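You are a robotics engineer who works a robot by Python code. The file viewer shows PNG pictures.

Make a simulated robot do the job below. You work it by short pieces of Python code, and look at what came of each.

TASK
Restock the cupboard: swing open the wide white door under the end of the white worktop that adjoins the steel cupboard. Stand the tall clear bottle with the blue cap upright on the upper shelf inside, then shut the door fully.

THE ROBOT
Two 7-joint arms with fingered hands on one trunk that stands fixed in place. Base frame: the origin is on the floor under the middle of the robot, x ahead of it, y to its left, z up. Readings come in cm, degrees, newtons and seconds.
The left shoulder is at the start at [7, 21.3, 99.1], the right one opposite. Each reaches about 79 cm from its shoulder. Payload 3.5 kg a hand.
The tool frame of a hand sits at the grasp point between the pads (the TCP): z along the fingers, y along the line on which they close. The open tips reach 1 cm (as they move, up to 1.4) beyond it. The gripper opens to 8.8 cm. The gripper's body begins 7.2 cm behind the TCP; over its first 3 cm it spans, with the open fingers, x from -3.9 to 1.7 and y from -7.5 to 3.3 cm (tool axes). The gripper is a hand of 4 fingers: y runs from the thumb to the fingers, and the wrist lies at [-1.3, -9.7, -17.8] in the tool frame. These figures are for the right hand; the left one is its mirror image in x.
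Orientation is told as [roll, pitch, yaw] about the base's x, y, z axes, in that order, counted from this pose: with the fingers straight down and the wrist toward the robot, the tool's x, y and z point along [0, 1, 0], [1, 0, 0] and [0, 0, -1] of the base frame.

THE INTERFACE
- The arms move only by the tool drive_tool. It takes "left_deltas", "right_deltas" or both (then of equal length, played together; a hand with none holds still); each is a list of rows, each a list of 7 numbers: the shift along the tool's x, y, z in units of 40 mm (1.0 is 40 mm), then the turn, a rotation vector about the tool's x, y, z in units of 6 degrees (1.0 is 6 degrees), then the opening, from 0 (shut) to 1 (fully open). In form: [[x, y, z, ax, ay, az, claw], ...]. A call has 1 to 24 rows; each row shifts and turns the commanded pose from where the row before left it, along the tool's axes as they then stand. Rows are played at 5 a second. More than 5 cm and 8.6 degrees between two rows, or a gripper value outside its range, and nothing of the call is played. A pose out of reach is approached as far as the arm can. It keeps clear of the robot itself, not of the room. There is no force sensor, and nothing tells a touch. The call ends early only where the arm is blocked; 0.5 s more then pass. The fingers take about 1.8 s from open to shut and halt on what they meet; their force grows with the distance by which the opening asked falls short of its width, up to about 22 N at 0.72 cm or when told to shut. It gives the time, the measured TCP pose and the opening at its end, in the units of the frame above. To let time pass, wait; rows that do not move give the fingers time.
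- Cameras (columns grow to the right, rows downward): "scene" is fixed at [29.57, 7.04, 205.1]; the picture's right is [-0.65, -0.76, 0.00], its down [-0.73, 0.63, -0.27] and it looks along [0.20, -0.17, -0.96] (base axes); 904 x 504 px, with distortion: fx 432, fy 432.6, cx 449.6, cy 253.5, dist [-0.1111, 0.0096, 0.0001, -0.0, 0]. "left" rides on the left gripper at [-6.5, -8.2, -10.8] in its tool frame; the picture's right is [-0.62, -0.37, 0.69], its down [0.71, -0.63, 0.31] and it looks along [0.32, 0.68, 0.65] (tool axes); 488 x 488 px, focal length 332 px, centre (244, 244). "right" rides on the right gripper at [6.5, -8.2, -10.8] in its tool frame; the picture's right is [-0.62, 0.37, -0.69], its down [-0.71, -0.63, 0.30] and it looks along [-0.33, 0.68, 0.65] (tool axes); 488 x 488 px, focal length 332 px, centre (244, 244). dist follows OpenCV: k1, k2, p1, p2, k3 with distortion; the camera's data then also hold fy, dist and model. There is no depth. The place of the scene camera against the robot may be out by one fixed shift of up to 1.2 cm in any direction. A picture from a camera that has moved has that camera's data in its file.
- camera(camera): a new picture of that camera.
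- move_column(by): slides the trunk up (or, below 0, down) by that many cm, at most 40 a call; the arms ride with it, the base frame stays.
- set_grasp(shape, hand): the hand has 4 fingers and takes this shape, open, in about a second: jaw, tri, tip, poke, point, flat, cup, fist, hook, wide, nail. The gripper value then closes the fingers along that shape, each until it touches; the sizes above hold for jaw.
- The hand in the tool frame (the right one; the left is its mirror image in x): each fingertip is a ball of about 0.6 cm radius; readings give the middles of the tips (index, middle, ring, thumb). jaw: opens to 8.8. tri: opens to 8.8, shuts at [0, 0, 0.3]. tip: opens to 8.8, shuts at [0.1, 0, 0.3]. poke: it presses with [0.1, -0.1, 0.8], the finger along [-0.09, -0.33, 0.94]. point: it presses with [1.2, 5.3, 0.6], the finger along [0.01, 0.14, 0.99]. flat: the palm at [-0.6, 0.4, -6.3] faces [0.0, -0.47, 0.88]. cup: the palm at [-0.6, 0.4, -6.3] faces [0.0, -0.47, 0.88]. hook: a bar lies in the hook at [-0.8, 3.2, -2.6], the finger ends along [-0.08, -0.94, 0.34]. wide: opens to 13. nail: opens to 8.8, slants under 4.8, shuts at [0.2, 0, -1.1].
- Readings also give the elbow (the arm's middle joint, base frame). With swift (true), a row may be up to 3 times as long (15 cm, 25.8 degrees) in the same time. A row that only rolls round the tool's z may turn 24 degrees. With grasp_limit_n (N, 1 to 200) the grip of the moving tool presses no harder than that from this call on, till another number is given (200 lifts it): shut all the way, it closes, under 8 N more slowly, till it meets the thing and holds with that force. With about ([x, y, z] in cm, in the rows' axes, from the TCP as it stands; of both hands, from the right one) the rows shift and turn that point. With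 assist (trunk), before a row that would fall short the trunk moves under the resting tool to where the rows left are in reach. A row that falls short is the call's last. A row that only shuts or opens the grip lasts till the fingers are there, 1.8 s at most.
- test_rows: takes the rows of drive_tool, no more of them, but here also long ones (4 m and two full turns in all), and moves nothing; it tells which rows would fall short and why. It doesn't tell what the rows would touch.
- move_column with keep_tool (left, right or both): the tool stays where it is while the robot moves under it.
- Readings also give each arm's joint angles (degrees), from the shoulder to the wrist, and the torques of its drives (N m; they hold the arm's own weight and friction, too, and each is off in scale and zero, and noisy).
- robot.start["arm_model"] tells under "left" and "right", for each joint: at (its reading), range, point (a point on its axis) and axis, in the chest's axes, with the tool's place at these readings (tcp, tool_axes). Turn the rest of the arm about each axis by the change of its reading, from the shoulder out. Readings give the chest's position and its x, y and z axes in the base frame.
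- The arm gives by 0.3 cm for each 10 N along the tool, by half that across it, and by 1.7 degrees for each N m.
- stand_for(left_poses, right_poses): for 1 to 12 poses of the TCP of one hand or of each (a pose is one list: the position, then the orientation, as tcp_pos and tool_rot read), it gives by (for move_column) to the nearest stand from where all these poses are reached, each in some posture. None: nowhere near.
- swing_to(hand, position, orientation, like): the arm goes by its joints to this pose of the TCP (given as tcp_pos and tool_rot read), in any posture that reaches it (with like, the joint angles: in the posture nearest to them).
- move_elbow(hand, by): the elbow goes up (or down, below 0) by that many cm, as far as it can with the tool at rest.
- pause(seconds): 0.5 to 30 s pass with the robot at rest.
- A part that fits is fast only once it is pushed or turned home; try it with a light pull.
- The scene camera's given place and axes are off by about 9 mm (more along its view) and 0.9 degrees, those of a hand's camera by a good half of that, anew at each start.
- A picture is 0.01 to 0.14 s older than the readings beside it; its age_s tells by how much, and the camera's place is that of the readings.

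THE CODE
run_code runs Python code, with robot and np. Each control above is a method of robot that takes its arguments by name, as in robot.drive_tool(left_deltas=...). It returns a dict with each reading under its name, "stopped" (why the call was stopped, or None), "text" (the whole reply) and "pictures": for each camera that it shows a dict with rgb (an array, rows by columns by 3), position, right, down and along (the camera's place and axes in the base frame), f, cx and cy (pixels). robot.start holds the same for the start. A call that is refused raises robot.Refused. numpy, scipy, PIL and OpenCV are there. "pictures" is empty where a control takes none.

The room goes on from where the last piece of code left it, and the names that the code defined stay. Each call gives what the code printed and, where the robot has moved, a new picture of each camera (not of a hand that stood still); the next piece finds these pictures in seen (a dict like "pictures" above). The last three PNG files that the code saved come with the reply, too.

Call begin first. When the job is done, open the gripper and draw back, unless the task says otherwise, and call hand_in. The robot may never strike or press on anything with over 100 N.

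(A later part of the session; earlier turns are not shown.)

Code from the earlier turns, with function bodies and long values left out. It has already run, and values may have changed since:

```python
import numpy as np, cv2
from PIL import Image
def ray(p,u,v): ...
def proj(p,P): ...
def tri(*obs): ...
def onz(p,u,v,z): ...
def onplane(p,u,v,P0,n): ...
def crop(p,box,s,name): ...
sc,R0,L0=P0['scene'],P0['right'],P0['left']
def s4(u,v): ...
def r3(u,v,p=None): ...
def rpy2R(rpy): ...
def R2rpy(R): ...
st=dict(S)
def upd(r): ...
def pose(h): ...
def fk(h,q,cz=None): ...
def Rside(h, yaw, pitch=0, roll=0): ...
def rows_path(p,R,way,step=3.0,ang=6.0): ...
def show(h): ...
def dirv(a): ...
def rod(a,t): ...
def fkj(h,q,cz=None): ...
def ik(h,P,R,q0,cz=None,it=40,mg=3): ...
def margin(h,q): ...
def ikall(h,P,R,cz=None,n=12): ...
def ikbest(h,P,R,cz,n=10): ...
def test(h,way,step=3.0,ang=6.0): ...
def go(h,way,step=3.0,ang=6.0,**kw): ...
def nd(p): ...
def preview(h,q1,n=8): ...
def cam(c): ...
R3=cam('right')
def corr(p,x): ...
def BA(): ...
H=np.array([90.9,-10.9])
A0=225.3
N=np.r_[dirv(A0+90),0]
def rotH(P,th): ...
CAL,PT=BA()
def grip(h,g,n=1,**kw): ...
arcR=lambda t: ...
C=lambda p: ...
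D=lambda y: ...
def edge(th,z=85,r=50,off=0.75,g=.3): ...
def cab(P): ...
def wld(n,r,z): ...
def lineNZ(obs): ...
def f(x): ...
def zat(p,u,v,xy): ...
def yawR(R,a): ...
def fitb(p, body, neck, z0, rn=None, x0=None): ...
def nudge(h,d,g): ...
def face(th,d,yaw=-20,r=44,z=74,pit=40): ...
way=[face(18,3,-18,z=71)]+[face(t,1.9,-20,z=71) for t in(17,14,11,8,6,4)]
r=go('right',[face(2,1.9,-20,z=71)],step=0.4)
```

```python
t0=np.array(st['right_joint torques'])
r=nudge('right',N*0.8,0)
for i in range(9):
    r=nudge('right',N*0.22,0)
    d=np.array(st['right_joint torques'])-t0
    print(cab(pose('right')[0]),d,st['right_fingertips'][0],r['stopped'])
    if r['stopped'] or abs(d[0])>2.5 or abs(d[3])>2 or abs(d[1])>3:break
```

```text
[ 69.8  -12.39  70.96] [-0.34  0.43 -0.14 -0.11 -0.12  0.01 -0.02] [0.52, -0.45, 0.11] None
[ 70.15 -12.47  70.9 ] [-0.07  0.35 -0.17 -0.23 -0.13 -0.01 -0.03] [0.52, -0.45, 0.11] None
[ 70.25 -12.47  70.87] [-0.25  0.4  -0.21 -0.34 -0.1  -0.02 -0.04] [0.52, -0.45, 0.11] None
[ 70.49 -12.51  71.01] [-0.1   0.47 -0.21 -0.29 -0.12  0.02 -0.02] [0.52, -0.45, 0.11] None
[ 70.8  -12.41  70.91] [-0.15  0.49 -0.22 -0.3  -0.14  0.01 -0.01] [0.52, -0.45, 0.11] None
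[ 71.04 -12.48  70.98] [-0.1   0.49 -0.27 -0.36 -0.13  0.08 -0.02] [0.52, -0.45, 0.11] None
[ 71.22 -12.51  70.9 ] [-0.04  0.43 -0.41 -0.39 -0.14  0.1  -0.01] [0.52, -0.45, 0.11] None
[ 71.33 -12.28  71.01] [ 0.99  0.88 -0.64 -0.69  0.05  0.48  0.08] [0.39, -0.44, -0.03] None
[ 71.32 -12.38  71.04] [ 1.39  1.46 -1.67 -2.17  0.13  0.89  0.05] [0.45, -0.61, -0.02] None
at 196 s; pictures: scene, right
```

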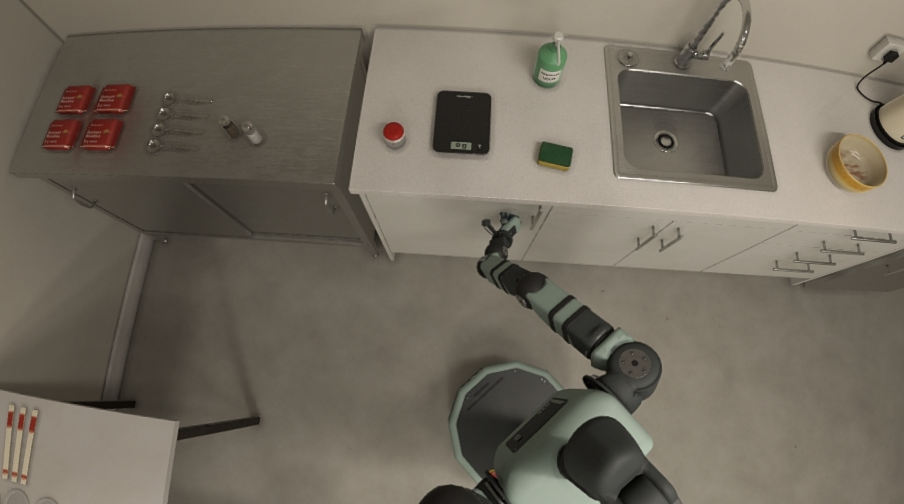

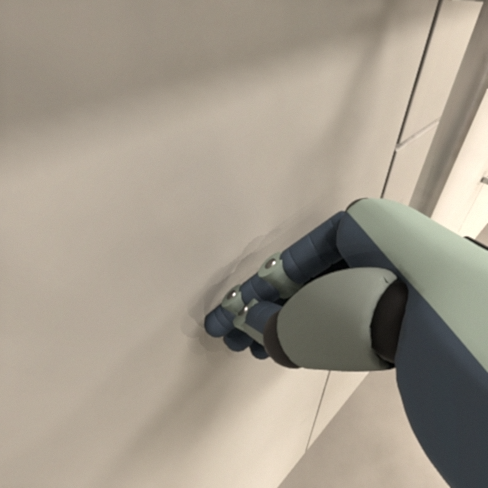

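```python
p_,R_=pose('right')
r=go('right',[(p_-3*N,R_,0)],step=1)
way=[(p_-12*N+[0,0,2],R_,0),([43,-32,79],Rside('right',-8,55),.6),([37.09,-37.95,80.17],rpy2R([30,0,-95.2]),1)]
test('right',way)
r=go('right',way,step=2.5);upd(robot.pause(seconds=2))
F=cam('right');SF=cam('scene')
im=F['rgb'].copy()
for k in('ht','hb','gap','BR'):
    u,v=proj(C(F),PT[k]);u0,v0=proj(C(R3),PT[k]);print(k,u,v,u0,v0)
Image.fromarray(np.hstack([R3['rgb'],im])).resize((1952,976),Image.LANCZOS).save('a.png')
Image.fromarray(np.vstack([sc['rgb'][20:280,330:720],SF['rgb'][20:280,330:720]])).resize((1170,1560),Image.LANCZOS).save('b.png')
```

```text
right [ 57.44 -39.45  71.04] rpy [50.2, 0.1, -110.1] z [ 0.72 -0.26 -0.64] x [ 0.6  -0.22  0.77] w 0.0 q [70.8, 0.6, 6.5, 47.0, 55.2, 11.5, 117.0] elb [33.72, -21.24, 104.81] chest 117.3 tq [10.64, -0.26, -1.61, -2.75, 1.42, 0.45, 0.06]
every row is in reach
right fingertips at the last pose, as now bent (base frame): [[37.5, -37.4, 80.4], [36.3, -37.4, 79.8], [35.1, -37.9, 79.0], [36.7, -38.9, 80.4]]
right [ 37.27 -38.07  80.18] rpy [30.1, -0.1, -95.3] z [ 0.5  -0.05 -0.87] x [ 0.86 -0.08  0.5 ] w 8.17 q [101.6, 10.0, 6.8, 125.7, 61.7, 39.7, 130.2] elb [35.83, -26.16, 120.19] chest 117.1 tq [8.52, -0.57, -0.96, 0.8, 1.37, 0.01, 0.07]
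ht 76.6741688077976 54.470765912844 75.34289775609875 54.51608935533048
hb 89.78927261660453 249.48900631747875 89.2334180207628 248.75103869765462
gap 135.77874110994856 162.00204189149628 135.34695882965497 161.5612922375028
BR 120.10616335576202 379.785473699557 120.29518194539438 378.3098566224154
at 203 s; pictures: scene, right, a.png, b.png
```

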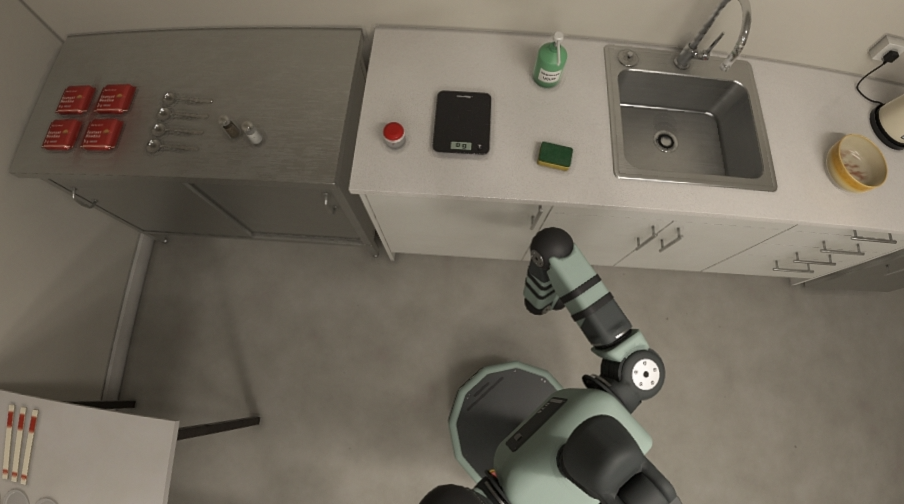

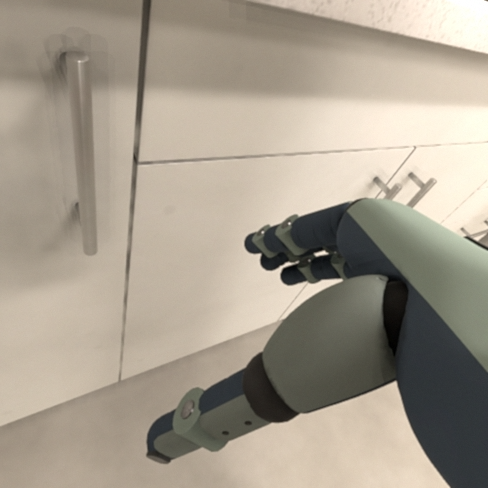

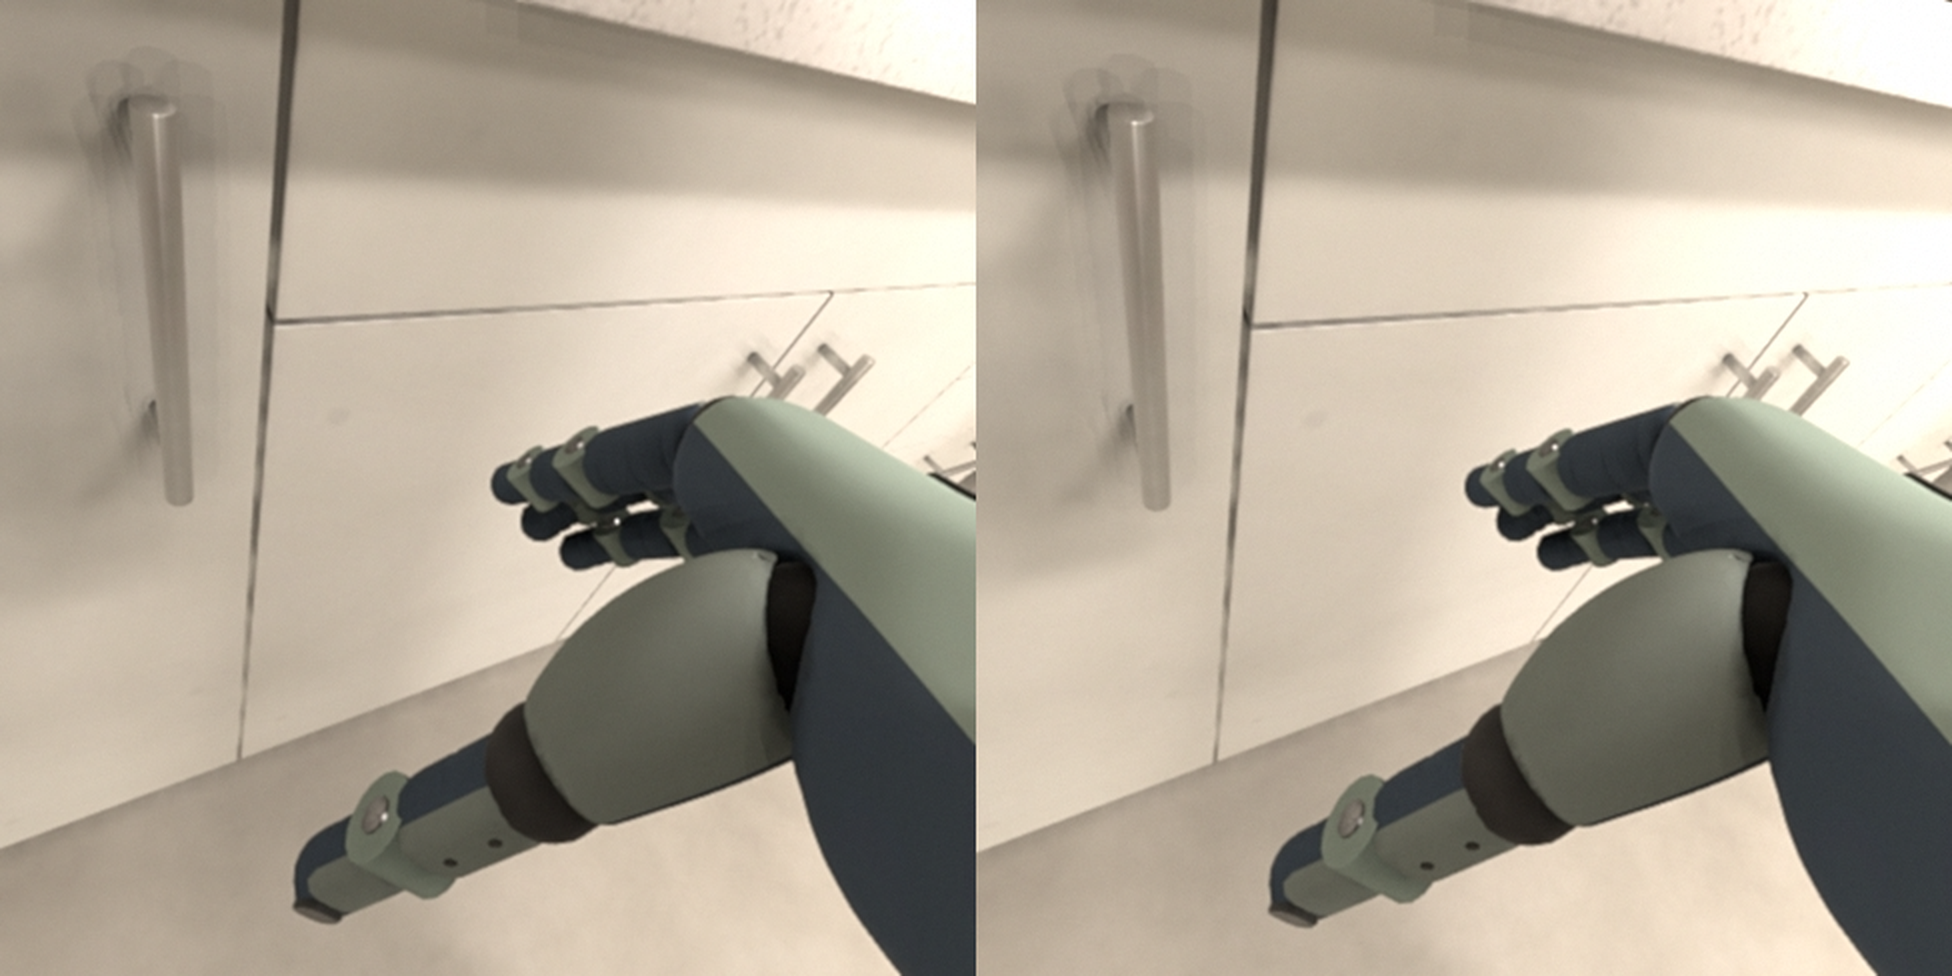

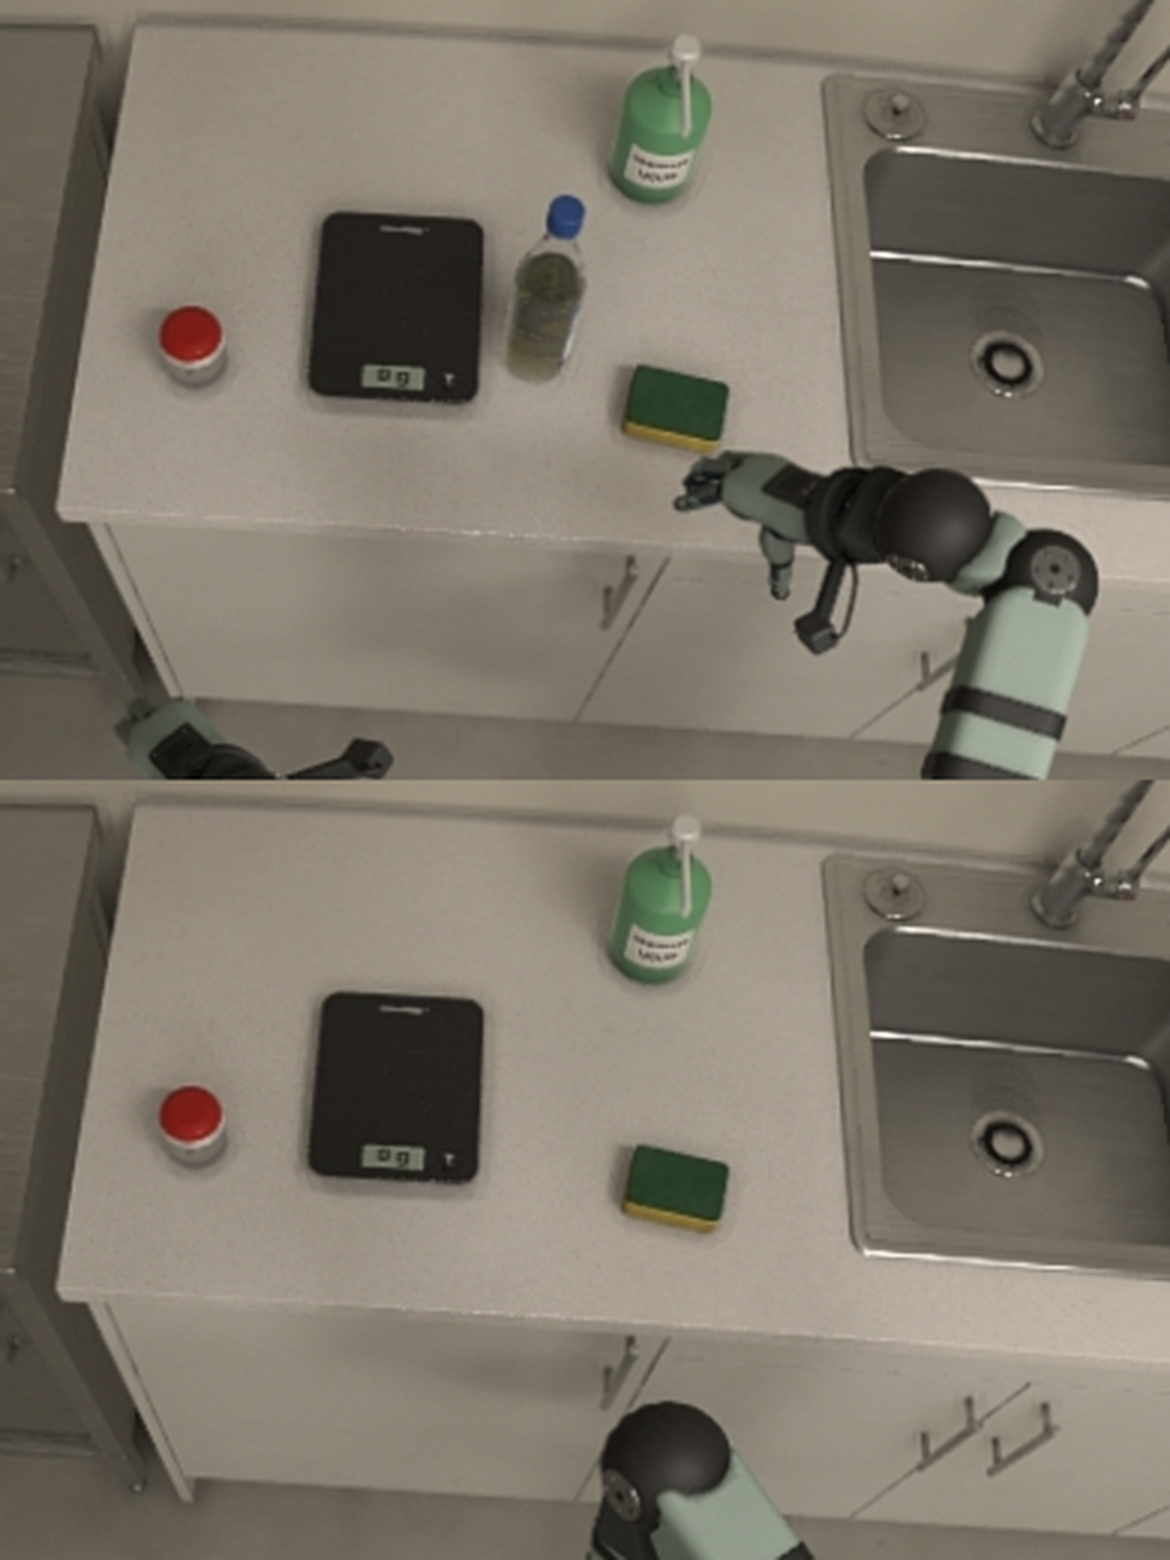

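Request:
hand_in()

```text
Handed in.
```

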